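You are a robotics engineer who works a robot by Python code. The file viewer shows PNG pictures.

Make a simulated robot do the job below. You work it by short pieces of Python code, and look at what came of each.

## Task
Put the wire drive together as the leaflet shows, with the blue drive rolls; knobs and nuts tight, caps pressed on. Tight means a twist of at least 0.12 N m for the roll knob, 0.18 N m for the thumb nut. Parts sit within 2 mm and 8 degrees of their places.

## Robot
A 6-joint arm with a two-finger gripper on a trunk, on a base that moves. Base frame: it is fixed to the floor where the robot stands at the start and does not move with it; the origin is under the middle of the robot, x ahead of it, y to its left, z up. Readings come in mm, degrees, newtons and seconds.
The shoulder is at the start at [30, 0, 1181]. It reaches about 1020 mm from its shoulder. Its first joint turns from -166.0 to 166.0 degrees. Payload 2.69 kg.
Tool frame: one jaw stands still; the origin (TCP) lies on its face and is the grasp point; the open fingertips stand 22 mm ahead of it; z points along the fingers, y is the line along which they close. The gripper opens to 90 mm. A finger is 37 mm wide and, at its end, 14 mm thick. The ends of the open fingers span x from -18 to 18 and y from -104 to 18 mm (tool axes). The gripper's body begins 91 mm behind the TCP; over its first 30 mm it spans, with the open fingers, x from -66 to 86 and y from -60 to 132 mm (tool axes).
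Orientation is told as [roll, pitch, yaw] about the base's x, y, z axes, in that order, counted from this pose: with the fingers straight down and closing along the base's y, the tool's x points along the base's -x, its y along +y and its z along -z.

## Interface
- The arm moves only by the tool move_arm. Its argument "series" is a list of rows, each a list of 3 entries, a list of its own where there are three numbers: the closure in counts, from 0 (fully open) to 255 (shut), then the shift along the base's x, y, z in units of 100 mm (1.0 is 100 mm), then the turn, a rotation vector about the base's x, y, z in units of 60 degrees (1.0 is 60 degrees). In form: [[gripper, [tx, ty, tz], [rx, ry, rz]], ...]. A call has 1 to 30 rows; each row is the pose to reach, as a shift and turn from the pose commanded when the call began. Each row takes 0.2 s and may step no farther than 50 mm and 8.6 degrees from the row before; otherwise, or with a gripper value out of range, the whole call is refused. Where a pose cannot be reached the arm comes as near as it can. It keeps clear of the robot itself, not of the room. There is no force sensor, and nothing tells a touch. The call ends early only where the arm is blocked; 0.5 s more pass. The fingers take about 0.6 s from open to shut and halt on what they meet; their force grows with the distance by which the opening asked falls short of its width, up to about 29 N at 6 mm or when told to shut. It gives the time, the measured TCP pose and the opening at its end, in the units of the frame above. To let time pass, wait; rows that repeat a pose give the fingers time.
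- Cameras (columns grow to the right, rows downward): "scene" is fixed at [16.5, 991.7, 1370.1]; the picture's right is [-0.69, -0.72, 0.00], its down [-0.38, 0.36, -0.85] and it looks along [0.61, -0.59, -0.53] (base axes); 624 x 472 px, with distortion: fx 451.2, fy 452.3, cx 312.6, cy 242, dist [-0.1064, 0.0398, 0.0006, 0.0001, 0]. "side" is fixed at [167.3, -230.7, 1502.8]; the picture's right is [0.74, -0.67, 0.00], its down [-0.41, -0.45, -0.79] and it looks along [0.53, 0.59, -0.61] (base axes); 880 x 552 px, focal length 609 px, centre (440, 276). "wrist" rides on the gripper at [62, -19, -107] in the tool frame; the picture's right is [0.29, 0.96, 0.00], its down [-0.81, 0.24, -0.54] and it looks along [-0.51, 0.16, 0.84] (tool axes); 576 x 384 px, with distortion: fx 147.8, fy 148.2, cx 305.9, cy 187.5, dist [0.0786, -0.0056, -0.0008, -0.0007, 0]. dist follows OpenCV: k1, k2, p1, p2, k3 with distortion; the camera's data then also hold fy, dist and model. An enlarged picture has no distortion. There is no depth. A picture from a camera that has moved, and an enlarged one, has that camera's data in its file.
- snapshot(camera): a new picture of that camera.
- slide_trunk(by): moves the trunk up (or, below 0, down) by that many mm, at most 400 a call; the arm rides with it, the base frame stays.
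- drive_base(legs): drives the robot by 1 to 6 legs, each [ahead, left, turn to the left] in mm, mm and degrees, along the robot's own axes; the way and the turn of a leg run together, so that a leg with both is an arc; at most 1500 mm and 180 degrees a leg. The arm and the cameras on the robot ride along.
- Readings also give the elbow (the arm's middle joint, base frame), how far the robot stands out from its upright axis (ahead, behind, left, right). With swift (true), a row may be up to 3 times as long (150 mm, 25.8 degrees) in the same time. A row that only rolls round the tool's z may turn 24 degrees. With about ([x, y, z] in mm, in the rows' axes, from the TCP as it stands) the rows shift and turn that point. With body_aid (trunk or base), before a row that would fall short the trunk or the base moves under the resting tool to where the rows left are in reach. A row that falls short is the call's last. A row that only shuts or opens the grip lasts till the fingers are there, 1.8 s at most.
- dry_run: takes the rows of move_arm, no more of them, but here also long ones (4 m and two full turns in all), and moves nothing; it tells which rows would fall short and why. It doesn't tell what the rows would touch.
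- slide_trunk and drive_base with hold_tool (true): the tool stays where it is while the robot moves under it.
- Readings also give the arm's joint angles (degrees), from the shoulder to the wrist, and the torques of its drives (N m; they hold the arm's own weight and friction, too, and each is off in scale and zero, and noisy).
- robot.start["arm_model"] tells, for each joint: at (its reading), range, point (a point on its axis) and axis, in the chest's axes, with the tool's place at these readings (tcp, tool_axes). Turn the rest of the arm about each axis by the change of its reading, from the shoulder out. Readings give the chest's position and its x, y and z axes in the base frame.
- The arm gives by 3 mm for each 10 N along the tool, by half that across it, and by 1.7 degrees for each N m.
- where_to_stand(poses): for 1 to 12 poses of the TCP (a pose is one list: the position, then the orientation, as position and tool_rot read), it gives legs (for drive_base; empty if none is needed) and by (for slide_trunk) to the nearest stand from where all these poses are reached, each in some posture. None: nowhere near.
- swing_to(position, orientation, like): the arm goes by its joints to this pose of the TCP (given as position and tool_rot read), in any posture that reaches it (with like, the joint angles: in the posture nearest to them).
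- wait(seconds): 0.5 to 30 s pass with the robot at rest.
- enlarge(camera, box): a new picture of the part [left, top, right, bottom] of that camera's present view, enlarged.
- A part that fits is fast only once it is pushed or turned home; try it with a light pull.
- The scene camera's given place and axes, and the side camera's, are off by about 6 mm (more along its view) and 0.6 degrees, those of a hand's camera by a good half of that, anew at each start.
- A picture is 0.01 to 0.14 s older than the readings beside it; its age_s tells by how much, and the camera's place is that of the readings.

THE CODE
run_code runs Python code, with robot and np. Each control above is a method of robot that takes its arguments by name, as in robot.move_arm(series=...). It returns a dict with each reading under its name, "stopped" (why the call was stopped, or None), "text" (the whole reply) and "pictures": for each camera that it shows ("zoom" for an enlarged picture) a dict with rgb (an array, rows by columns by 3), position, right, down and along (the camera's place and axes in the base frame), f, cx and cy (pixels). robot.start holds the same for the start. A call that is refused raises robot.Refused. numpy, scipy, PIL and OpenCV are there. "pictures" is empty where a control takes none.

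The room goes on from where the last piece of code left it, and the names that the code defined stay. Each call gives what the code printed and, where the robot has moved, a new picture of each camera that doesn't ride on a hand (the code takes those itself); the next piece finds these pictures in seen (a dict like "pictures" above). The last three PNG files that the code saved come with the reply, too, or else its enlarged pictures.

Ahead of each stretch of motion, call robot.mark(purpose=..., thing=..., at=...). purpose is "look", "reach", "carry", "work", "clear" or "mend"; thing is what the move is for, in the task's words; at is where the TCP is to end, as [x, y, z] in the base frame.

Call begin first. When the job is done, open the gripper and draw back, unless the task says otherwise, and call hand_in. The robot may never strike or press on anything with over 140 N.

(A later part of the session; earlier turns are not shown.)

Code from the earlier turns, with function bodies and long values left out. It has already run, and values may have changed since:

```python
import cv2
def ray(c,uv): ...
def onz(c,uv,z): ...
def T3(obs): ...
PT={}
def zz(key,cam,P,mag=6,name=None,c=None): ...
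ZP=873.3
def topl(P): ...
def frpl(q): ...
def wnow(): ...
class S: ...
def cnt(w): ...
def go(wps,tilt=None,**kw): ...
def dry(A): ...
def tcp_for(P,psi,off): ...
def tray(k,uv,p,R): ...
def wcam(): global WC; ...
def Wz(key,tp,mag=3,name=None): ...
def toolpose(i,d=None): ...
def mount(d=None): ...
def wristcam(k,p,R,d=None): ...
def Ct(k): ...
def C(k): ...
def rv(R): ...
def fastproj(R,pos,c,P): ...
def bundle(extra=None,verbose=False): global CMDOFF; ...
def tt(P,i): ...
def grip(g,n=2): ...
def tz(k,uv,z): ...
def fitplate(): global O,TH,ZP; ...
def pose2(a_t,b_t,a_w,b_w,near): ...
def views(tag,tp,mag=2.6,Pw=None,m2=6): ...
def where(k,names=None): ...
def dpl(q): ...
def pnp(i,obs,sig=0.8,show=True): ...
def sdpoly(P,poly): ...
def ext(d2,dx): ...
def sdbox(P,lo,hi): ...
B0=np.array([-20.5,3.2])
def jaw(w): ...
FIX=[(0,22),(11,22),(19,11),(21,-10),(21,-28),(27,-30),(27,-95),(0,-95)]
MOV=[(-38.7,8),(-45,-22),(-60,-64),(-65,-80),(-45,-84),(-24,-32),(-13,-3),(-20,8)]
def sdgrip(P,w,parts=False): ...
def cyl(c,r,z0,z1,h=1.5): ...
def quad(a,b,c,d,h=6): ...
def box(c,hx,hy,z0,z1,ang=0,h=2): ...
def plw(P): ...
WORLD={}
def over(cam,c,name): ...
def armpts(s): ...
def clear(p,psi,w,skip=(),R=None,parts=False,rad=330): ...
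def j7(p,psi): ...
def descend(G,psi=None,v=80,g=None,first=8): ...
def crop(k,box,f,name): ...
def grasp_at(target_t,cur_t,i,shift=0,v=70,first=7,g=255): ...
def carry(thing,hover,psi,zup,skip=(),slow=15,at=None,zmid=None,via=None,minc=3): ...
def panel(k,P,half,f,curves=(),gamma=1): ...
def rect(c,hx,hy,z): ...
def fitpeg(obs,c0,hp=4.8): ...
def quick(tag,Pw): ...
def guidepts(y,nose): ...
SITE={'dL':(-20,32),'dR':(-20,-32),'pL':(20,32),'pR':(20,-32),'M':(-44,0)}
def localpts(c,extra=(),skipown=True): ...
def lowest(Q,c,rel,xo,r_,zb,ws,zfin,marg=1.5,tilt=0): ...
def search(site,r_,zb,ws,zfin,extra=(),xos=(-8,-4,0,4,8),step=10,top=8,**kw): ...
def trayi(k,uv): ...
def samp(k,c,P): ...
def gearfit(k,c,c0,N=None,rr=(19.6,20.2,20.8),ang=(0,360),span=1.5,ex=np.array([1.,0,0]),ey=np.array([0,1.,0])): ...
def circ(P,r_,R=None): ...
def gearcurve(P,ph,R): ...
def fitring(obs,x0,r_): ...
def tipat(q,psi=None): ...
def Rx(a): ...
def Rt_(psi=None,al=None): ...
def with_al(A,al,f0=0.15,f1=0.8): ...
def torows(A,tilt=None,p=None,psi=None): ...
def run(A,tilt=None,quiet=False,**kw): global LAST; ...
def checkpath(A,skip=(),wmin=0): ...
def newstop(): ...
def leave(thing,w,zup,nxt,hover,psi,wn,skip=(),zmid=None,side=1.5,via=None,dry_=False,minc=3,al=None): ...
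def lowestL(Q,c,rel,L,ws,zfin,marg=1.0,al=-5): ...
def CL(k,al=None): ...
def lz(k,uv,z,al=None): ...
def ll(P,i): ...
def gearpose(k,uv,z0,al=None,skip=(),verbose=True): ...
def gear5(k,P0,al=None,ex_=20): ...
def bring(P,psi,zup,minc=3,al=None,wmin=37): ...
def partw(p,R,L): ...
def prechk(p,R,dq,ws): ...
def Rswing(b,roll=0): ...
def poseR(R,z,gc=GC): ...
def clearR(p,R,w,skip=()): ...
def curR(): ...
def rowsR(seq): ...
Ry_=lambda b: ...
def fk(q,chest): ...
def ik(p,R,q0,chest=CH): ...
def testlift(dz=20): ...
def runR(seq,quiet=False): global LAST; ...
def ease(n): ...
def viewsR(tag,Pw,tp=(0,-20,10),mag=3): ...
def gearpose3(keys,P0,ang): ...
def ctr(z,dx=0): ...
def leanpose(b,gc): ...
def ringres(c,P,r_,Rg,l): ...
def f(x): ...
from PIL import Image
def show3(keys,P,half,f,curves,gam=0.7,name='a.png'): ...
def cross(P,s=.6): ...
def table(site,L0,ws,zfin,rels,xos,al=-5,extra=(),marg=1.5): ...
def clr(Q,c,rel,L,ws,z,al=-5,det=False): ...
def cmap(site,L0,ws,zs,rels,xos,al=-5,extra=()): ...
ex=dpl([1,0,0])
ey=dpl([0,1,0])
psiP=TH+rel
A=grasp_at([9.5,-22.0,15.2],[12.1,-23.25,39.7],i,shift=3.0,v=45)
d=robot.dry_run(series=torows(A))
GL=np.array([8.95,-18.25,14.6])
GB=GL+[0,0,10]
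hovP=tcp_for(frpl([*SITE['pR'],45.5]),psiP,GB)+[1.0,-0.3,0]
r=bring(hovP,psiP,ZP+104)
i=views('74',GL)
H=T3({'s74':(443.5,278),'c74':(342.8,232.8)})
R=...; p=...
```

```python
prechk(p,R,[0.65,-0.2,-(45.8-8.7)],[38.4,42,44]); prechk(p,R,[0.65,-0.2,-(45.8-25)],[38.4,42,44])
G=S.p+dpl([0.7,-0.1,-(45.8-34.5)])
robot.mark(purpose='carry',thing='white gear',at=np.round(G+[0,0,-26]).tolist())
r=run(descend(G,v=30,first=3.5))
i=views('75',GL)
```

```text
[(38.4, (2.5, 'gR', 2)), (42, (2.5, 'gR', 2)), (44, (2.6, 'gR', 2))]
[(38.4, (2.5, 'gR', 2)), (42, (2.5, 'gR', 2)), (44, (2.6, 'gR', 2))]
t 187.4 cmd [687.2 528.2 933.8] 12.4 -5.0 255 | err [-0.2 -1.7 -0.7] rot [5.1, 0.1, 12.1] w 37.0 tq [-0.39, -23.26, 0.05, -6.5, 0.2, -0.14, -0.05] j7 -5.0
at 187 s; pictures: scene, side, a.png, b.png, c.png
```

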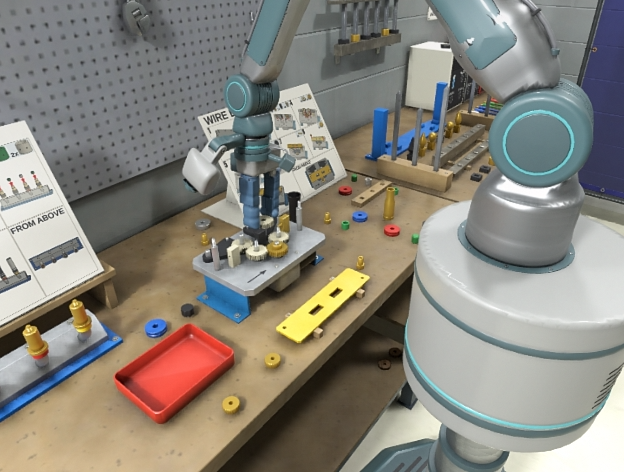

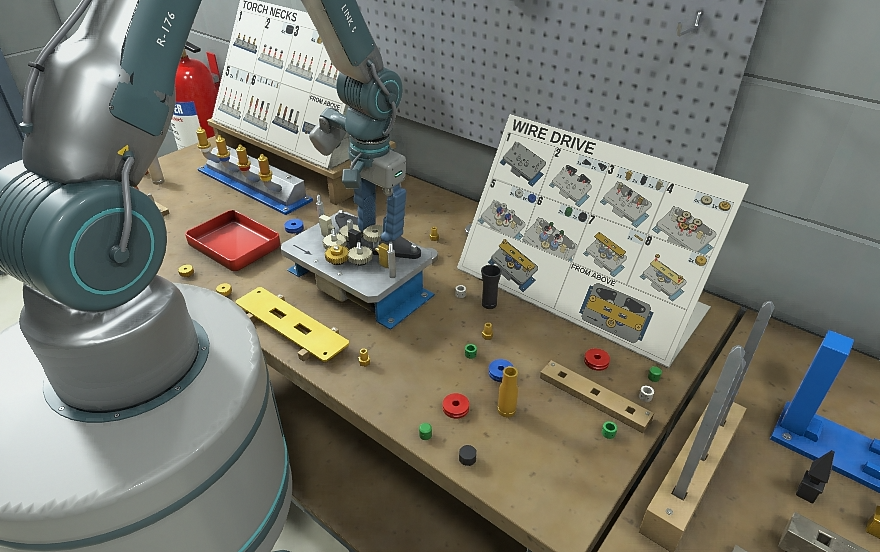

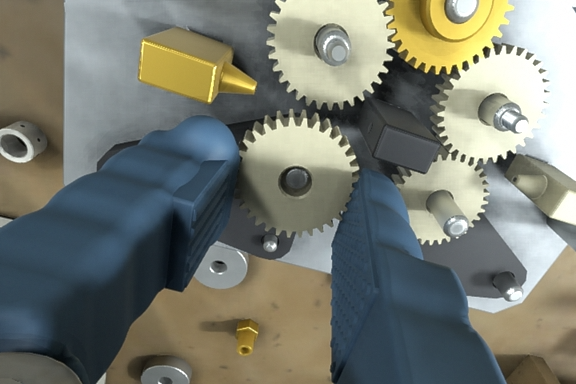

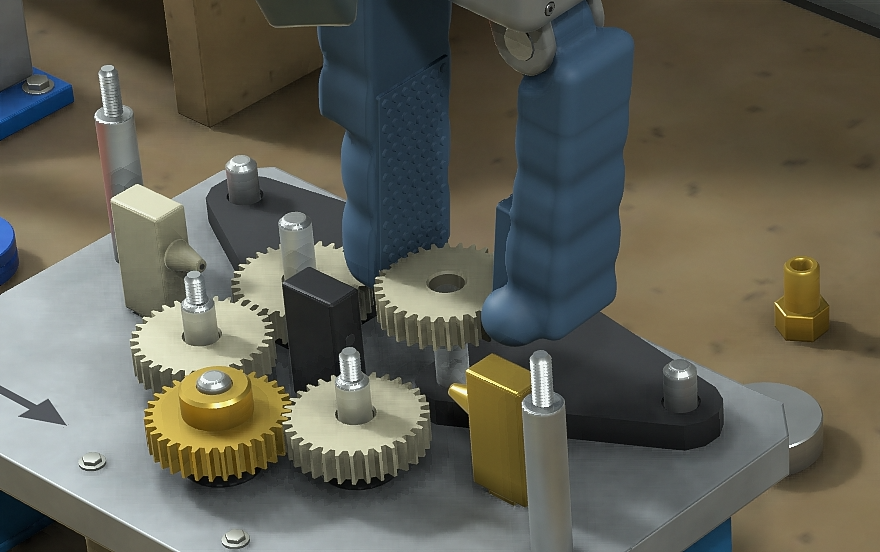

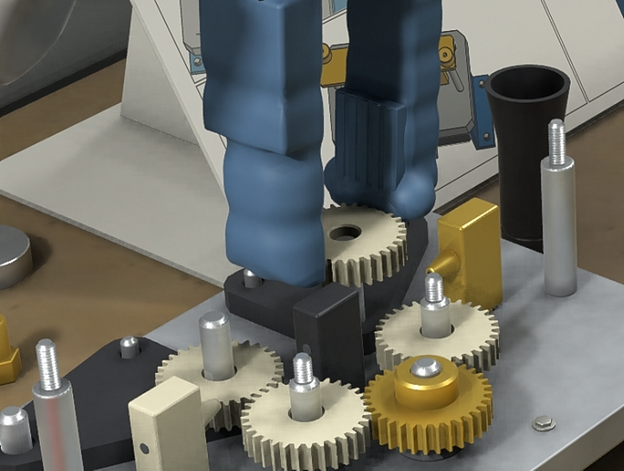

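```python
H=T3({'s75':(446,282.3),'c75':(345.3,232.8)}); h=topl(H[0]); print(h,H[1])
r=go([(S.p+[0,0,-(h[2]+0.2-18.8)],S.psi,255,40)])
i=views('76',GL)
print(PT['steel1'],PT['steel2'])
```

```text
[ 20.08456847 -32.11279482  43.40136664] [np.float64(0.1202020234593453), np.float64(0.12020202345929962)]
t 188.6 cmd [687.2 528.2 909. ] 12.4 -5.0 255 | err [-2.3 -0.3  0.2] rot [5.1, 0.2, 12.1] w 37.0 tq [1.84, -23.79, 0.1, -6.87, -0.19, -0.39, -0.07] j7 -6.6
[933.88714461 512.45068349 812.23651419] [802.37763542 510.16470095 812.        ]
at 189 s; pictures: scene, side, a.png, b.png, c.png
```

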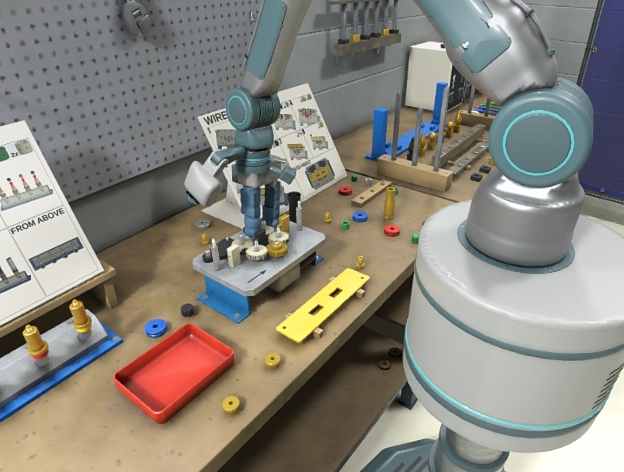

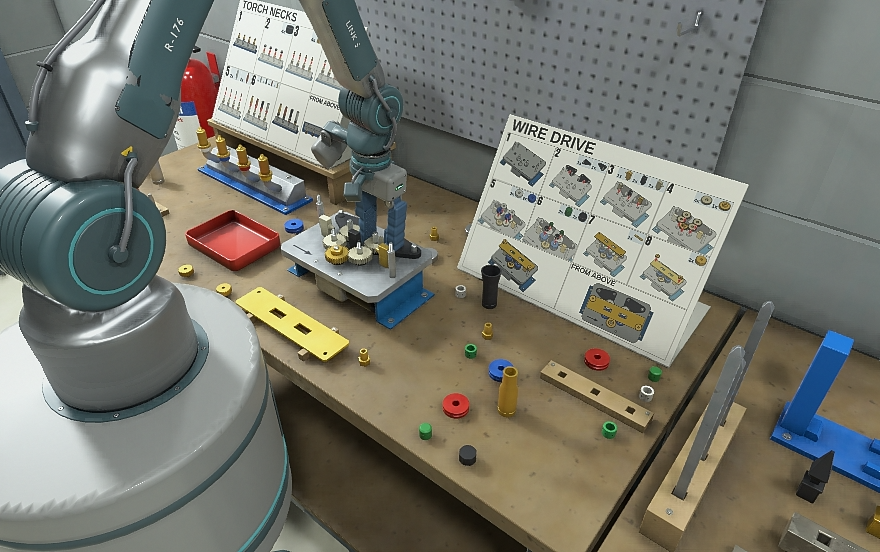

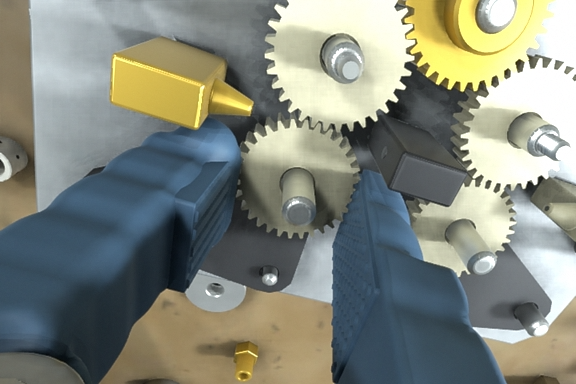

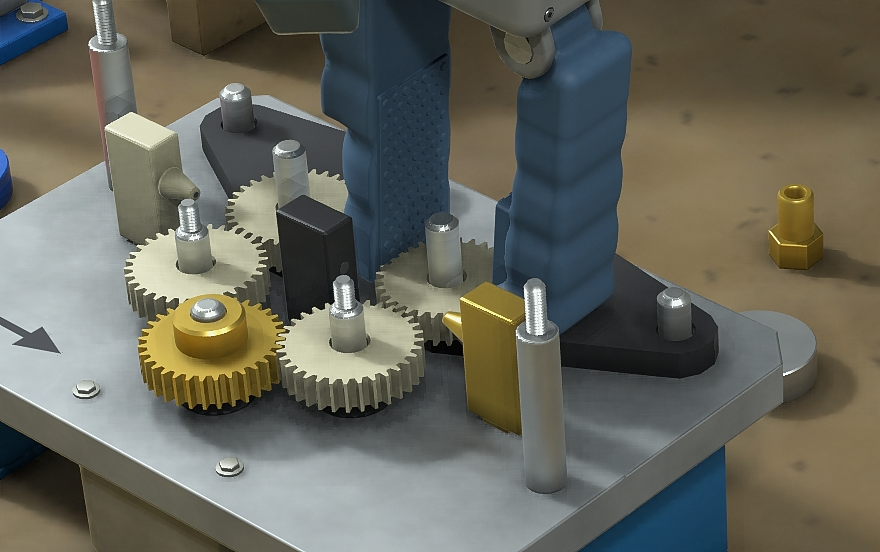

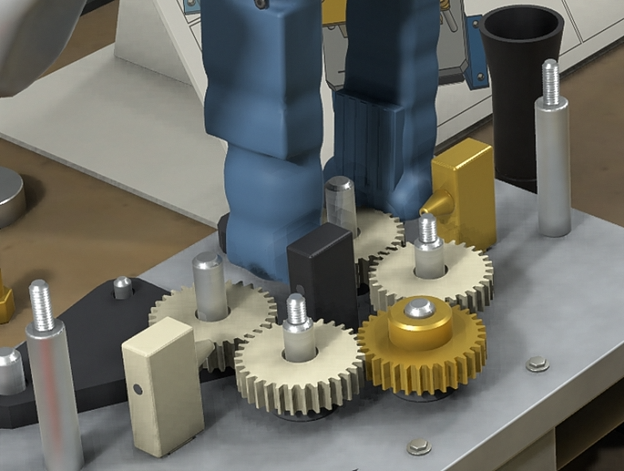

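```python
WORLD['on_pR']=plw(cyl(SITE['pR'],21.2,8.7,18.7))
roll=lambda s: plw(cyl(SITE[s],20,18.7,30.7))
xs=[7,8,9,10,11]
Q,c=cmap('pL',(-18.6,26.5),[40,44],[18.7,25,32],[-2,0,2,4,6],xs)
Q,c=cmap('pR',(-18.6,26.5),[40,44],[18.7,25,32],[-2,0,2,4,6],xs,extra=[roll('pL')])
print(clr(Q,c,3,[10,-18.6,26.5],[40,44],18.7,det=True))
for n in ['steel1','steel2','blueR','blueL']:
    print(n,PT[n].round(1))
    for ps in range(-120,181,20):
        Gp=tcp_for(PT[n],ps,[9.5 if n[0]=='s' else -8.5,-22.0,14.5]); cc=clear(Gp,ps,50,(n,),R=Rt_(ps,-5)); print('  ',ps,cc,round(j7(Gp,ps)))
```

```text
pL xo [7, 8, 9, 10, 11]
-2 [-2.5, -1.5, -0.5, 0.5, 1.5]
0 [-1.3, -0.3, 0.7, 1.7, 2.7]
2 [-0.2, 0.8, 1.8, 2.8, 3.8]
4 [0.1, 1.1, 2.1, 3.1, 4.0]
6 [-1.0, -0.2, 0.8, 1.8, 2.8]
pR xo [7, 8, 9, 10, 11]
-2 [-2.5, -1.5, -0.5, 0.5, 1.5]
0 [-1.3, -0.3, 0.7, 1.7, 2.7]
2 [-0.2, 0.8, 1.8, 2.8, 3.8]
4 [0.1, 1.1, 2.1, 3.1, 4.1]
6 [-1.1, -0.1, 0.7, 1.7, 2.7]
(3.4, 2, 40, [6.0, -64.0, 34.0])
steel1 [933.9 512.5 812.2]
   -120 [(-2.3, 'leaf', 0), (-35.0, 'leaf', 2)] 130
   -100 [(4.4, 'leaf', 0), (-29.4, 'wall', 1)] 110
   -80 [(12.8, 'leaf', 2), (-28.3, 'wall', 2)] 91
   -60 [(1.1, 'leaf', 1), (-32.7, 'wall', 2)] 71
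   -40 [(-6.4, 'leaf', 1), (-26.6, 'wall', 2)] 52
   -20 [(-11.0, 'leaf', 1), (-31.8, 'wall', 1)] 33
   0 [(-11.4, 'leaf', 1), (-20.8, 'leaf', 0)] 13
   20 [(-8.3, 'leaf', 1), (-13.8, 'leaf', 0)] -7
   40 [(-3.6, 'leaf', 1), (-18.1, 'leaf', 3)] -27
   60 [(6.5, 'leaf', 1), (-26.3, 'leaf', 3)] -47
   80 [(19.9, 'leaf', 2), (-22.0, 'leaf', 3)] -67
   100 [(26.3, 'hex1', 0), (-21.7, 'leaf', 3)] -88
   120 [(21.0, 'leaf', 0), (-26.3, 'leaf', 3)] -108
   140 [(9.0, 'leaf', 0), (-13.2, 'leaf', 0)] -129
   160 [(1.7, 'leaf', 0), (-17.0, 'leaf', 0)] -150
   180 [(-0.5, 'leaf', 0), (-25.4, 'leaf', 1)] -170
steel2 [802.4 510.2 812. ]
   -120 [(-1.6, 'plate', 1), (-25.7, 'leaf', 1)] 132
   -100 [(-2.7, 'plate', 1), (-31.9, 'leaf', 1)] 112
   -80 [(1.5, 'plate', 1), (-10.6, 'leaf', 1)] 93
   -60 [(2.4, 'plate', 1), (22.0, 'pins', 0)] 74
   -40 [(9.6, 'plate', 1), (19.0, 'pins', 3)] 54
   -20 [(10.8, 'hex1', 0), (17.7, 'on_pR', 3)] 35
   0 [(8.0, 'leaf', 1), (20.0, 'pins', 3)] 16
   20 [(10.6, 'leaf', 1), (12.3, 'pins', 3)] -4
   40 [(11.8, 'leaf', 1), (14.4, 'pins', 1)] -24
   60 [(12.2, 'plate', 0), (5.0, 'armL', 1)] -44
   80 [(7.2, 'plate', 0), (-6.3, 'armL', 1)] -64
   100 [(0.2, 'hex1', 1), (-8.1, 'armR', 1)] -85
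   120 [(1.1, 'plate', 0), (-8.6, 'armR', 1)] -106
   140 [(0.8, 'plate', 0), (-15.9, 'pins', 1)] -127
   160 [(6.7, 'plate', 0), (14.0, 'leaf', 3)] -148
   180 [(18.4, 'plate', 0), (27.0, 'pins', 0)] -168
blueR [684.3 200.4 811.8]
   -120 [(10.2, 'gr1', 2), (35.0, 'noz', 0)] 100
   -100 [(24.8, 'redA', 1), (28.2, 'noz', 0)] 81
   -80 [(23.0, 'noz', 2), (23.9, 'noz', 0)] 62
   -60 [(7.3, 'noz', 1), (24.3, 'noz', 0)] 42
   -40 [(3.3, 'noz', 1), (25.5, 'noz', 0)] 22
   -20 [(-0.9, 'noz', 1), (24.3, 'noz', 0)] 2
   0 [(8.2, 'noz', 2), (23.9, 'noz', 0)] -18
   20 [(9.7, 'gr1', 0), (24.4, 'noz', 0)] -39
   40 [(5.5, 'holder', 1), (24.9, 'noz', 3)] -60
   60 [(3.5, 'holder', 1), (27.2, 'noz', 3)] -81
   80 [(10.4, 'holder', 2), (29.3, 'noz', 3)] -102
   100 [(8.8, 'noz', 0), (32.0, 'noz', 0)] -123
   120 [(9.2, 'noz', 0), (27.8, 'noz', 1)] -143
   140 [(13.6, 'noz', 0), (25.4, 'noz', 1)] -163
   160 [(8.8, 'gr1', 1), (27.6, 'noz', 1)] -183
   180 [(0.2, 'gr1', 1), (32.4, 'noz', 0)] -203
blueL [665.2 780.6 811.6]
   -120 [(-2.2, 'torch', 2), (-0.5, 'torch', 3)] 162
   -100 [(8.2, 'tray', 1), (-4.4, 'torch', 3)] 142
   -80 [(7.3, 'tray', 1), (-11.4, 'tleaf', 1)] 123
   -60 [(2.6, 'tray', 1), (-23.7, 'tleaf', 1)] 104
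   -40 [(1.7, 'torch', 0), (-14.9, 'tleaf', 1)] 84
   -20 [(-1.4, 'torch', 0), (-4.0, 'torch', 1)] 65
   0 [(-1.3, 'knobB', 1), (-20.9, 'torch', 1)] 46
   20 [(-2.8, 'knobB', 1), (-16.2, 'torch', 1)] 26
   40 [(4.1, 'knobB', 2), (11.6, 'torch', 1)] 6
   60 [(14.7, 'tray', 0), (29.0, 'pins', 3)] -15
   80 [(15.7, 'tray', 0), (31.4, 'pins', 3)] -35
   100 [(22.2, 'tray', 0), (30.9, 'pins', 3)] -56
   120 [(17.6, 'knobB', 0), (39.5, 'plate', 3)] -77
   140 [(5.3, 'torch', 1), (31.2, 'tleaf', 0)] -98
   160 [(-3.3, 'torch', 1), (7.9, 'gL', 1)] -118
   180 [(-6.6, 'torch', 1), (-27.6, 'pins', 1)] -139
at 189 s; pictures: none, as the robot has not moved
```

```python
import matplotlib
print('mpl')
```

```text
Traceback (most recent call last):
  File "code151", line 1, in <module>
    import matplotlib
ModuleNotFoundError: No module named 'matplotlib'
at 189 s; pictures: none, as the robot has not moved
```

```python
for n in ['leaf','wall','hex1','tleaf','torch','bnoz','plate']: print(n,WORLD[n].min(0).round(),WORLD[n].max(0).round(),len(WORLD[n]))
def topview(cx,cy,half,f,extra=(),name='a.png'):
    N=int(2*half*f); im=np.full((N,N,3),255,np.uint8)
    for n,P in list(WORLD.items())+[('x',e) for e in extra]:
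        u=((cy+half-P[:,1])*f).astype(int); v=((cx+half-P[:,0])*f).astype(int); m=(u>=0)&(u<N)&(v>=0)&(v<N)
        h=np.clip((P[m,2]-800)/250,0,1); o=np.argsort(h)
        col=np.c_[255*h,80+0*h,255*(1-h)].astype(np.uint8) if n!='x' else np.tile(np.array([0,170,0],np.uint8),(m.sum(),1))
        for a,b,c_ in zip(u[m][o],v[m][o],col[o]): cv2.circle(im,(int(a),int(b)),1,tuple(int(t) for t in c_),-1)
    for x in range(int((cx-half)//50+1)*50,int(cx+half),50): cv2.putText(im,str(x),(2,int((cx+half-x)*f)),0,.4,(0,0,0),1)
    for y in range(int((cy-half)//50+1)*50,int(cy+half),50): cv2.putText(im,str(y),(int((cy+half-y)*f)-10,12),0,.4,(0,0,0),1)
    Image.fromarray(im).save(name)
topview(860,500,260,1.8)
zz('sst','side',PT['steel1']+[0,0,60],2.6,'b.png'); zz('cst','scene',PT['steel1']+[0,0,60],2.6,'c.png')
```

```text
leaf [827.  33. 800.] [1036.  473. 1065.] 4850
wall [944.   9. 799.] [1120. 1095. 1299.] 2516
hex1 [848. 544. 800.] [868. 564. 826.] 432
tleaf [695. 789. 800.] [ 942. 1252. 1150.] 6637
torch [595. 825. 800.] [ 742. 1138.  928.] 4763
bnoz [775. 315. 800.] [809. 349. 873.] 1955
plate [550. 403. 863.] [761. 671. 875.] 3576
at 189 s; pictures: a.png, b.png, c.png
```

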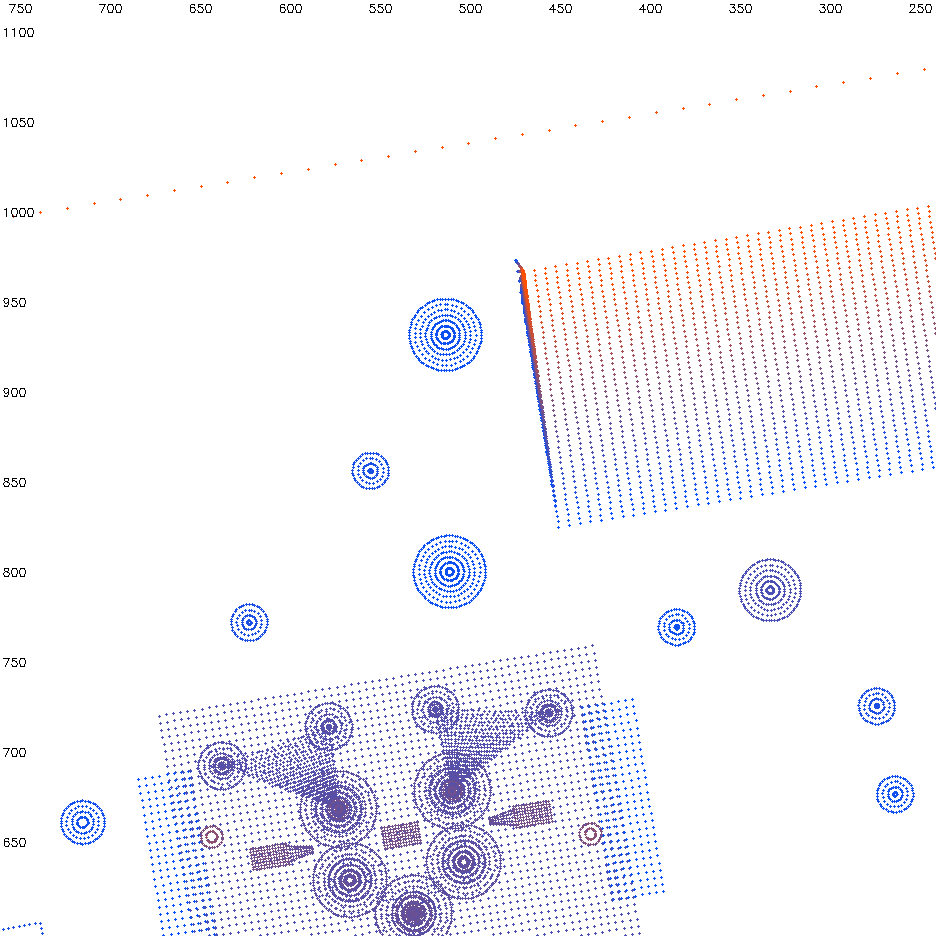

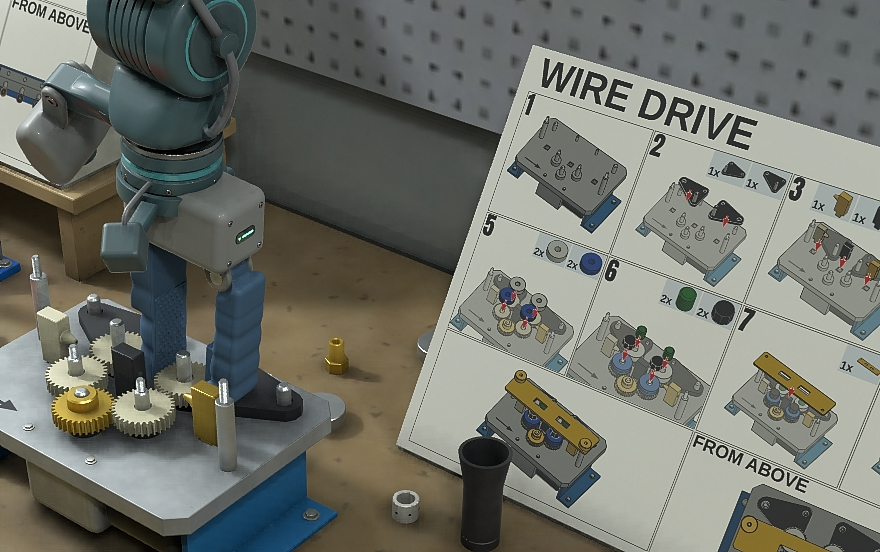

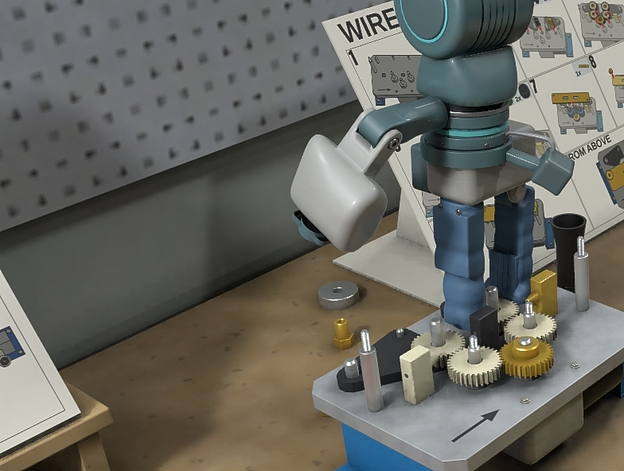

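```python
print('topleft',T3({'sst':(533,45),'cst':(323,23)}))
print('botleft',onz(C('sst'),(397,445),802))
print('base back corner',onz(C('cst'),(331,262),802), onz(C('cst'),(402,286),802), onz(C('cst'),(396,236),803))
for uv in [(330,243),(200,305),(70,368)]: print('wall foot c',onz(C('cst'),uv,800).round(1))
for uv in [(450,272),(300,212),(250,192)]: print('wall foot s',onz(C('sst'),uv,800).round(1))
def plane(k,uv1,uv2):
    o,d1=ray(C(k),uv1);o,d2=ray(C(k),uv2); n=np.cross(d1,d2); n/=np.linalg.norm(n); return n,n@o
n1,e1=plane('cst',(0,232),(350,102)); n2,e2=plane('sst',(262,54),(500,133))
for y in (400,500,600,700): print('peg edge',y,np.linalg.solve(np.array([n1,n2,[0,1,0]]),[e1,e2,y]).round(1))
p,R=pnp(i,[('w76','pinL',(483,262)),('w76','shL',(563,152)),('w76','shR',(349,68)),('w76','shM',(497,13)),('w76','smR',(268,275)),('s76','C',(381,94))])
print(topl(partw(p,R,GB)))
def boxc(lo,hi,p,R):
    c=np.array([[lo[0],lo[1],lo[2]],[hi[0],lo[1],lo[2]],[hi[0],hi[1],lo[2]],[lo[0],hi[1],lo[2]],[lo[0],lo[1],hi[2]],[hi[0],lo[1],hi[2]],[hi[0],hi[1],hi[2]],[lo[0],hi[1],hi[2]]],float)
    return p+c[[0,1,2,3,0,4,5,1,5,6,2,6,7,3,7,4]]@R.T
BX=[((-45,-66,-260),(42,50,-86)),((-68,85,-200),(12,150,-72)),((-50,0,-220),(20,130,-130)),((35,-48,-150),(92,5,-85))]
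cols=[(255,0,0),(0,255,0),(0,0,255),(255,255,0)]
Ph=p+R@[0,30,-130]
zz('shand','side',Ph,3.6); zz('chand','scene',Ph,3.2)
cur=[(boxc(*b,p,R),c_) for b,c_ in zip(BX,cols)]
Image.fromarray(panel('shand',Ph,275,1.8,cur,.8)).save('a.png'); Image.fromarray(panel('chand',Ph,235,2,cur,.8)).save('b.png')
```

```text
topleft (array([ 967.61102951,  468.27262642, 1064.15855597]), [np.float64(0.4498811225221931), np.float64(0.44988112252202644)])
botleft [822.5542975  446.11127948 802.        ]
base back corner [1008.54202986  476.74471443  802.        ] [912.17480343 452.31275423 802.        ] [1009.8134982   393.34581703  803.        ]
wall foot c [1051.6  452.1  800. ]
wall foot c [1024.   617.9  800. ]
wall foot c [999.3 756.7 800. ]
wall foot s [1031.7  600.6  800. ]
wall foot s [1005.8  770.8  800. ]
wall foot s [996.4 832.3 800. ]
peg edge 400 [1063.2  400.   944.3]
peg edge 500 [1046.7  500.   944.4]
peg edge 600 [1030.1  600.   944.6]
peg edge 700 [1013.6  700.   944.8]
pose-cmd [-1.53 -0.12  1.59] [ 4.94  1.21 -0.09] res [ 0.5  0.5 -3.3 -1.1  0.7  0.3 -0.2 -2.7  1.5  3.4 -0.7  1. ]
[ 20.02696556 -32.38828288  10.98271839]
at 189 s; pictures: a.png, b.png
```

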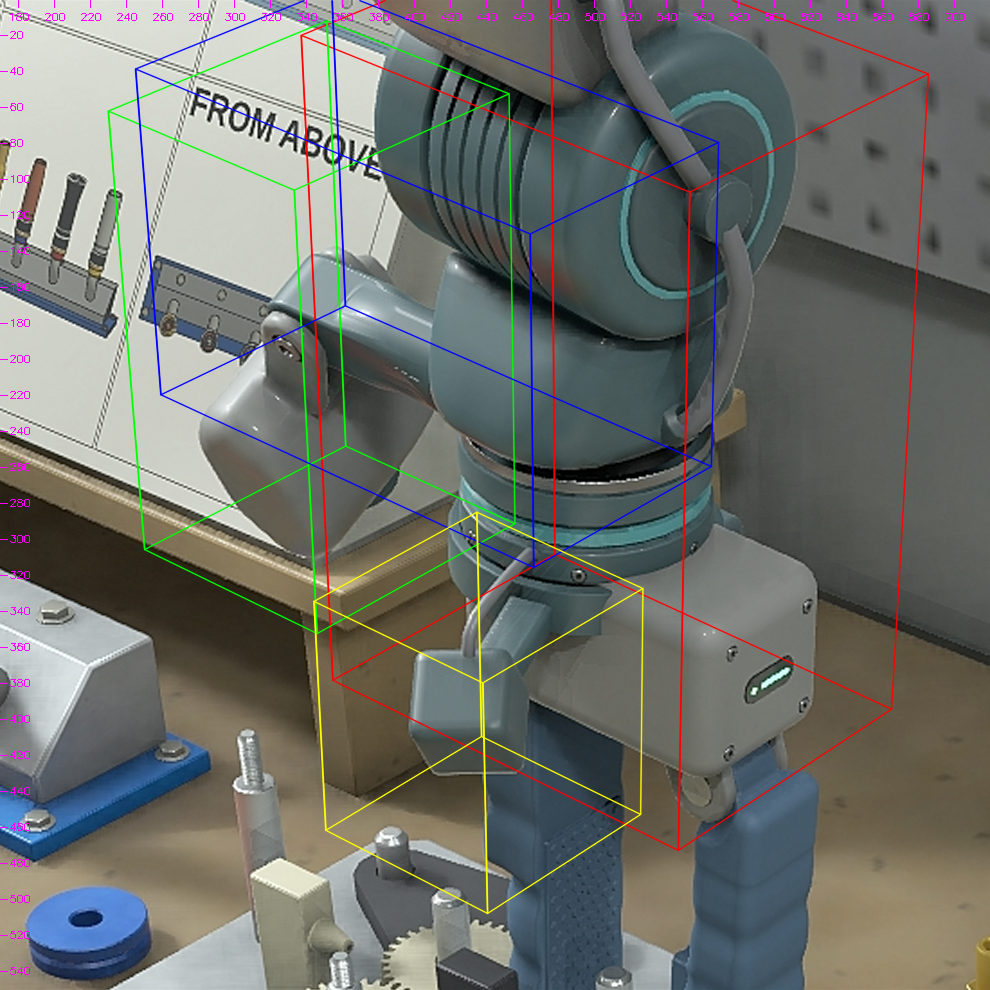

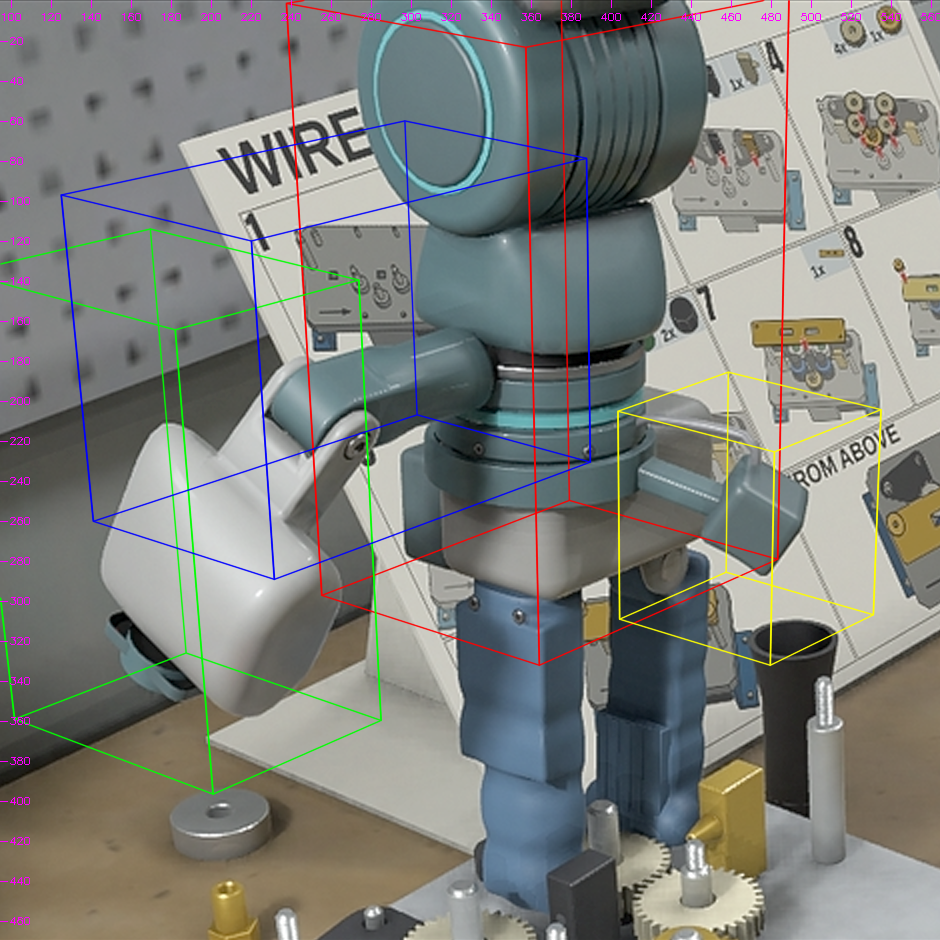

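```python
camc=(T3({'shand':(431,396),'chand':(473,250)})[0]-p)@R; hou=(T3({'shand':(340,245),'chand':(205,282)})[0]-p)@R
print('cam',camc.round(1),'housing',hou.round(1))
print('knob',((onz(C('shand'),(572,118),(p+R@[0,0,-238])[2]))-p)@R,'cap L',((onz(C('chand'),(311,52),(p+R@[0,0,-238])[2]))-p)@R)
def sph(c,r_,k):
    o=C(k)['position'];d=(c-o)/np.linalg.norm(c-o);a=np.cross(d,[0,0,1]);a/=np.linalg.norm(a);return circ(c,r_,np.c_[a,np.cross(d,a),d])
for k,h,f,nm in (('shand',275,1.8,'a.png'),('chand',235,2,'b.png')):
    cur=[(boxc((-24,-60,-137),(24,32,-89),p,R),(255,0,0)),(circ(p+R@[0,0,-115],38,R),(255,0,0)),(circ(p+R@[0,0,-168],38,R),(255,0,0)),(boxc((-43,-43,-205),(43,43,-168),p,R),(0,0,255)),
     (sph(p+R@camc,21,k),(255,255,0)),(sph(p+R@hou,43,k),(0,255,0)),(sph(p+R@[0,0,-238],64,k),(0,255,255))]
    Image.fromarray(panel(k,Ph,h,f,cur,.8)).save(nm)
for w in (38,40,44,46,50):
    J=jaw(w); print(w,J(B0).round(1),J(MOV).min(0).round(1),J(MOV).max(0).round(1))
print(FIX,MOV)
```

```text
cam [  67.3  -22.  -121.2] housing [ -16.7  111.7 -114.9]
knob [  16.0398888   -55.07537075 -242.86717909] cap L [  -8.72990907   31.73234913 -235.1945577 ]
38 [-48.8   7.1] [-67.6 -85.8] [-39.7  11.8]
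40 [-50.8   7.1] [-69.6 -86.2] [-41.7  11.8]
44 [-54.8   6.8] [-73.5 -87. ] [-45.   11.4]
46 [-56.8   6.6] [-75.4 -87.4] [-45.2  11.2]
50 [-60.8   6.1] [-79.3 -88.2] [-45.2  10.6]
[(0, 22), (11, 22), (19, 11), (21, -10), (21, -28), (27, -30), (27, -95), (0, -95)] [(-38.7, 8), (-45, -22), (-60, -64), (-65, -80), (-45, -84), (-24, -32), (-13, -3), (-20, 8)]
at 189 s; pictures: a.png, b.png
```

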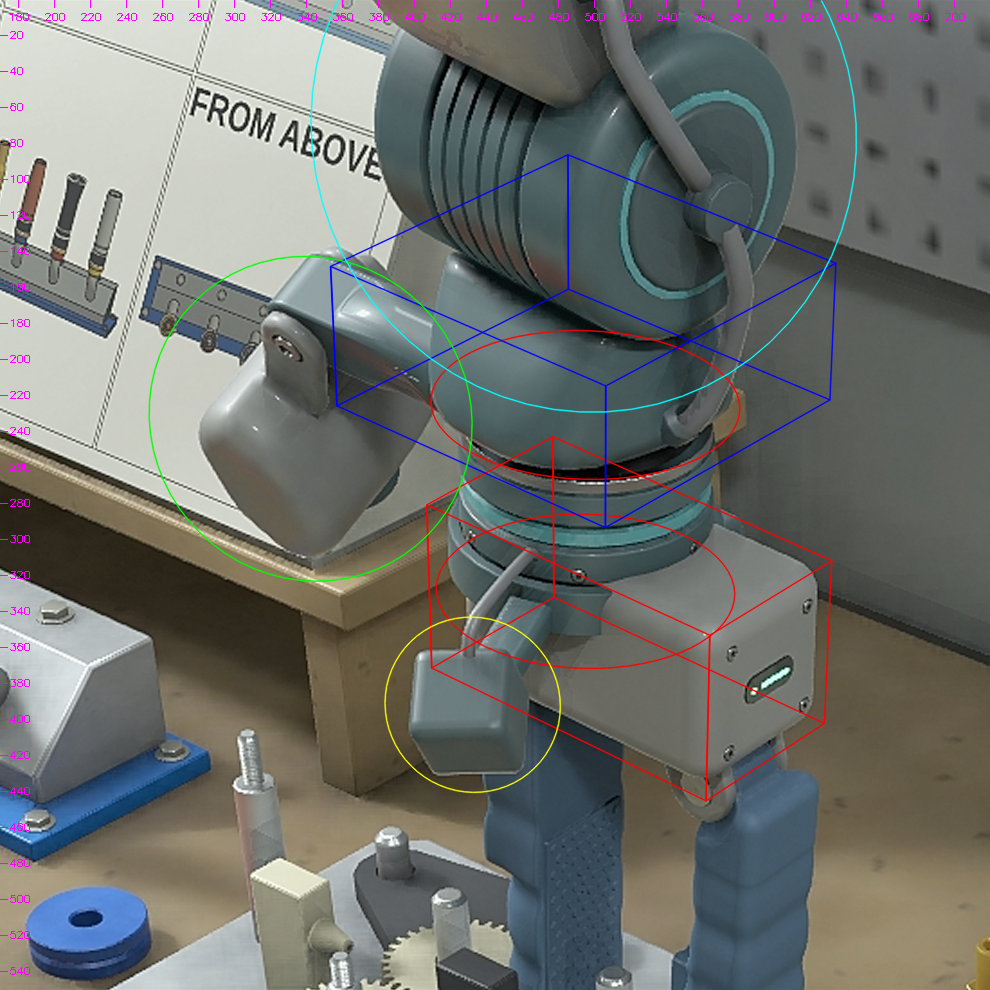

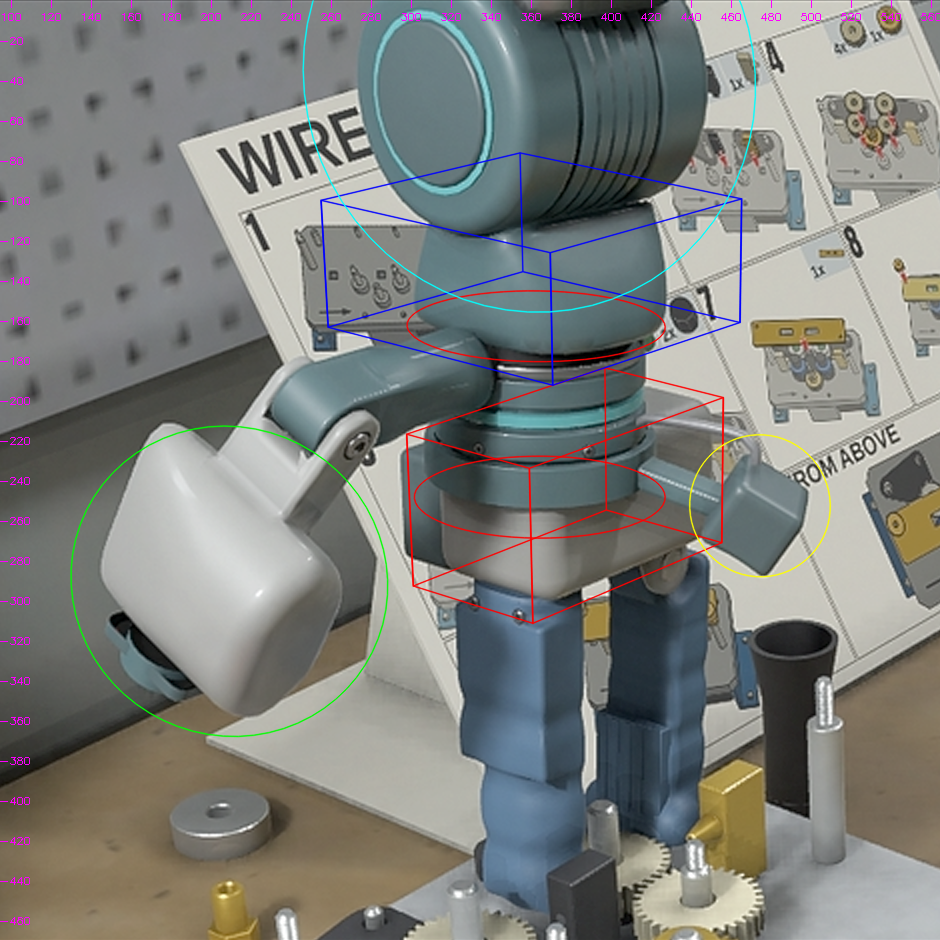

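```python
sdgrip_old=sdgrip
def sdcap(P,a,b,r_):
    a=np.array(a,float);b=np.array(b,float);t=np.clip((P-a)@(b-a)/((b-a)@(b-a)),0,1);return np.linalg.norm(P-a-t[:,None]*(b-a),axis=1)-r_
def sdgrip(P,w,parts=False):
    J=jaw(w); b=J(B0); yz=P[:,1:]
    d=[ext(sdpoly(yz,FIX),np.abs(P[:,0])-18.5),ext(sdpoly(yz,J(MOV)),np.abs(P[:,0])-16.5),
       np.hypot(np.maximum(np.abs(P[:,0])-11.7,0),np.linalg.norm(yz-b,axis=1))-10.8,
       np.minimum.reduce([sdbox(P,(-24,-60,-137),(24,32,-89)),sdbox(P,(-46,-22,-137),(0,32,-89)),ext(np.hypot(P[:,0],P[:,1])-40,np.abs(P[:,2]+160)-48)]),
       np.minimum.reduce([np.linalg.norm(P-[-17,111,-115],axis=1)-44,sdcap(P,(-30,111,-105),(-45,112,-100),25),sdcap(P,(0,20,-160),(0,95,-155),26)]),
       sdcap(P,(0,0,-238),(0,0,-239),64),
       np.minimum(np.linalg.norm(P-[67,-22,-121],axis=1)-22,sdcap(P,(30,-10,-125),(67,-22,-125),12))]
    return np.array(d) if parts else np.min(d,0)
b0=np.array([822.5,446.1,802.]); t0=np.array([967.6,468.3,1064.]); dd=np.array([145.1,22.2,0]);dd/=np.linalg.norm(dd); wv=np.array([dd[1],-dd[0],0]); up=(t0-b0)/np.linalg.norm(t0-b0); nb=np.cross(wv,up); nb*=np.sign(nb[0])
LW=420
pts=[b0+up*s+wv*w_+nb*k for s in np.arange(0,300.4,3) for w_ in list(np.arange(0,30,3))+list(np.arange(30,LW+1,9)) for k in ((0,5) if w_<30 else (0,))]
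pts+=[np.r_[b0[:2],804.5]+dd*s+wv*w_ for s in np.arange(0,190,3) for w_ in list(np.arange(0,60,3))]
pts+=[np.r_[b0[:2],800]+dd*s+wv*70+[0,0,z] for s in np.arange(0,190,6) for z in np.arange(0,260,6) if z<s*1.8 ]
WORLD['leaf_old']=WORLD['leaf']; LEAF_OLD=WORLD.pop('leaf_old'); WORLD['leaf']=np.array(pts); print(WORLD['leaf'].min(0),WORLD['leaf'].max(0))
WORLD['wall']=np.array([[1041-(y-512)*0.166-2,y,z] for y in np.arange(0,1100,8) for z in np.arange(800,1300,10)])
for al in (0,-2,-3):
  for ps in (0,5,10,15,20,25,30):
    out=[]
    for dz in (0,22):
        Gp=tcp_for(PT['steel1'],ps,[9.5,-24.0,12])+[0,0,dz]; cc=clear(Gp,ps,50,('steel1',),R=Rt_(ps,al)); out.append(cc)
    print(al,ps,out)
for ps in (-30,-20,-10,0,10,20,30):
    Gp=tcp_for(PT['steel2'],ps,[9.5,-23.0,13]); print(ps,clear(Gp,ps,50,('steel2',),R=Rt_(ps,-3)))
```

```text
[822.5         33.89659659 799.5561156 ] [1030.51266642  474.68399219 1063.72264825]
0 0 [[(5.6, 'leaf', 2), (3.1, 'wall', 1)], [(25.4, 'leaf', 1), (3.0, 'wall', 1)]]
0 5 [[(6.5, 'leaf', 2), (9.2, 'leaf', 2)], [(26.4, 'leaf', 2), (12.5, 'leaf', 2)]]
0 10 [[(7.3, 'leaf', 2), (10.4, 'leaf', 2)], [(26.8, 'leaf', 2), (12.4, 'leaf', 0)]]
0 15 [[(7.4, 'leaf', 2), (11.5, 'leaf', 2)], [(26.8, 'leaf', 2), (11.6, 'leaf', 0)]]
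0 20 [[(7.5, 'leaf', 2), (12.4, 'leaf', 2)], [(26.9, 'leaf', 2), (11.7, 'leaf', 0)]]
0 25 [[(7.9, 'leaf', 2), (13.2, 'leaf', 2)], [(27.1, 'leaf', 2), (12.9, 'leaf', 0)]]
0 30 [[(8.5, 'leaf', 2), (10.3, 'leaf', 3)], [(27.4, 'leaf', 2), (14.7, 'leaf', 0)]]
-2 0 [[(4.1, 'leaf', 2), (-0.0, 'leaf', 2)], [(24.0, 'leaf', 2), (3.2, 'wall', 1)]]
-2 5 [[(5.1, 'leaf', 2), (1.1, 'leaf', 2)], [(24.5, 'leaf', 2), (4.8, 'leaf', 2)]]
-2 10 [[(6.0, 'leaf', 2), (2.2, 'leaf', 2)], [(24.9, 'leaf', 2), (6.0, 'leaf', 2)]]
-2 15 [[(6.0, 'leaf', 2), (3.2, 'leaf', 2)], [(24.9, 'leaf', 2), (7.0, 'leaf', 2)]]
-2 20 [[(6.2, 'leaf', 2), (4.1, 'leaf', 2)], [(25.0, 'leaf', 2), (8.0, 'leaf', 2)]]
-2 25 [[(6.6, 'leaf', 2), (4.9, 'leaf', 2)], [(25.2, 'leaf', 2), (8.9, 'leaf', 2)]]
-2 30 [[(7.3, 'leaf', 2), (5.6, 'leaf', 2)], [(25.5, 'leaf', 2), (9.6, 'leaf', 2)]]
-3 0 [[(3.4, 'leaf', 2), (-4.0, 'leaf', 2)], [(23.1, 'leaf', 2), (-0.0, 'leaf', 2)]]
-3 5 [[(4.5, 'leaf', 2), (-2.9, 'leaf', 2)], [(23.5, 'leaf', 2), (1.0, 'leaf', 2)]]
-3 10 [[(5.4, 'leaf', 2), (-1.9, 'leaf', 2)], [(23.9, 'leaf', 2), (2.1, 'leaf', 2)]]
-3 15 [[(5.4, 'leaf', 2), (-0.9, 'leaf', 2)], [(24.0, 'leaf', 2), (3.0, 'leaf', 2)]]
-3 20 [[(5.6, 'leaf', 2), (-0.0, 'leaf', 2)], [(24.1, 'leaf', 2), (4.0, 'leaf', 2)]]
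-3 25 [[(6.1, 'leaf', 2), (0.8, 'leaf', 2)], [(24.3, 'leaf', 2), (4.8, 'leaf', 2)]]
-3 30 [[(6.7, 'leaf', 2), (1.5, 'leaf', 2)], [(24.6, 'leaf', 2), (5.6, 'leaf', 2)]]
-30 [(13.0, 'hex1', 0), (39.1, 'plate', 0)]
-20 [(9.8, 'hex1', 0), (36.5, 'pins', 3)]
-10 [(11.9, 'hex1', 0), (35.7, 'pins', 3)]
0 [(7.3, 'leaf', 1), (37.0, 'pins', 3)]
10 [(10.8, 'leaf', 1), (40.1, 'pins', 3)]
20 [(12.8, 'leaf', 1), (37.7, 'pins', 3)]
30 [(12.6, 'leaf', 1), (33.8, 'plate', 1)]
at 189 s; pictures: none, as the robot has not moved
```

```python
psi=18.
hov=tcp_for(PT['steel2'],psi,[9.5,-23.0,13])+[0.5,1.2,24]
WORLD.pop('on_pR')
r=leave('white gear',44,ZP+85,'steel pressure roll',hov,psi,50,zmid=ZP+70,side=1.0,al=-3,minc=1.2)
WORLD['on_pR']=plw(cyl(SITE['pR'],21.2,8.7,18.7))
i=views('77',[9.5,-23,37],mag=3.5)
zz('s77p','side',frpl([0,0,20]),6,'b.png'); zz('c77p','scene',frpl([0,0,20]),6,'c.png')
for n in ['pL','pR','dL','dR']:
    for k in ['s77p','c77p']:
        P,ph,amp=gearfit(k,C(k),frpl([*SITE[n],18.7]),32,ex=ex,ey=ey); print(n,k,topl(P).round(2),round(ph%11.25,2),round(amp,1))
```

```text
path 9 rows [(4.1, 'gM', 0, [687.0, 529.0, 913.0, 12.0]), (50.0, 'leaf', 0, [805.0, 536.0, 849.0, 18.0])]
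t 191.3 cmd [804.8 536.2 849. ] 18.0 -3.0 113 | err [ 0.8 -0.8 -1.1] rot [3.2, 0.3, 18.0] w 49.1 tq [-0.37, -29.62, 0.26, -7.46, 0.21, -0.11, -0.02] j7 -7.6
pL s77p [20.58 31.4  18.7 ] 6.61 26.1
pL c77p [21.19 31.13 18.7 ] 6.73 18.2
pR s77p [ 19.52 -32.24  18.7 ] 3.2 20.1
pR c77p [ 20.05 -32.62  18.7 ] 3.28 20.9
dL s77p [-19.78  32.39  18.7 ] 1.06 31.5
dL c77p [-19.1   31.87  18.7 ] 0.86 28.4
dR s77p [-19.91 -31.93  18.7 ] 7.53 30.7
dR c77p [-19.28 -32.53  18.7 ] 7.36 22.7
at 191 s; pictures: scene, side, a.png, b.png, c.png
```

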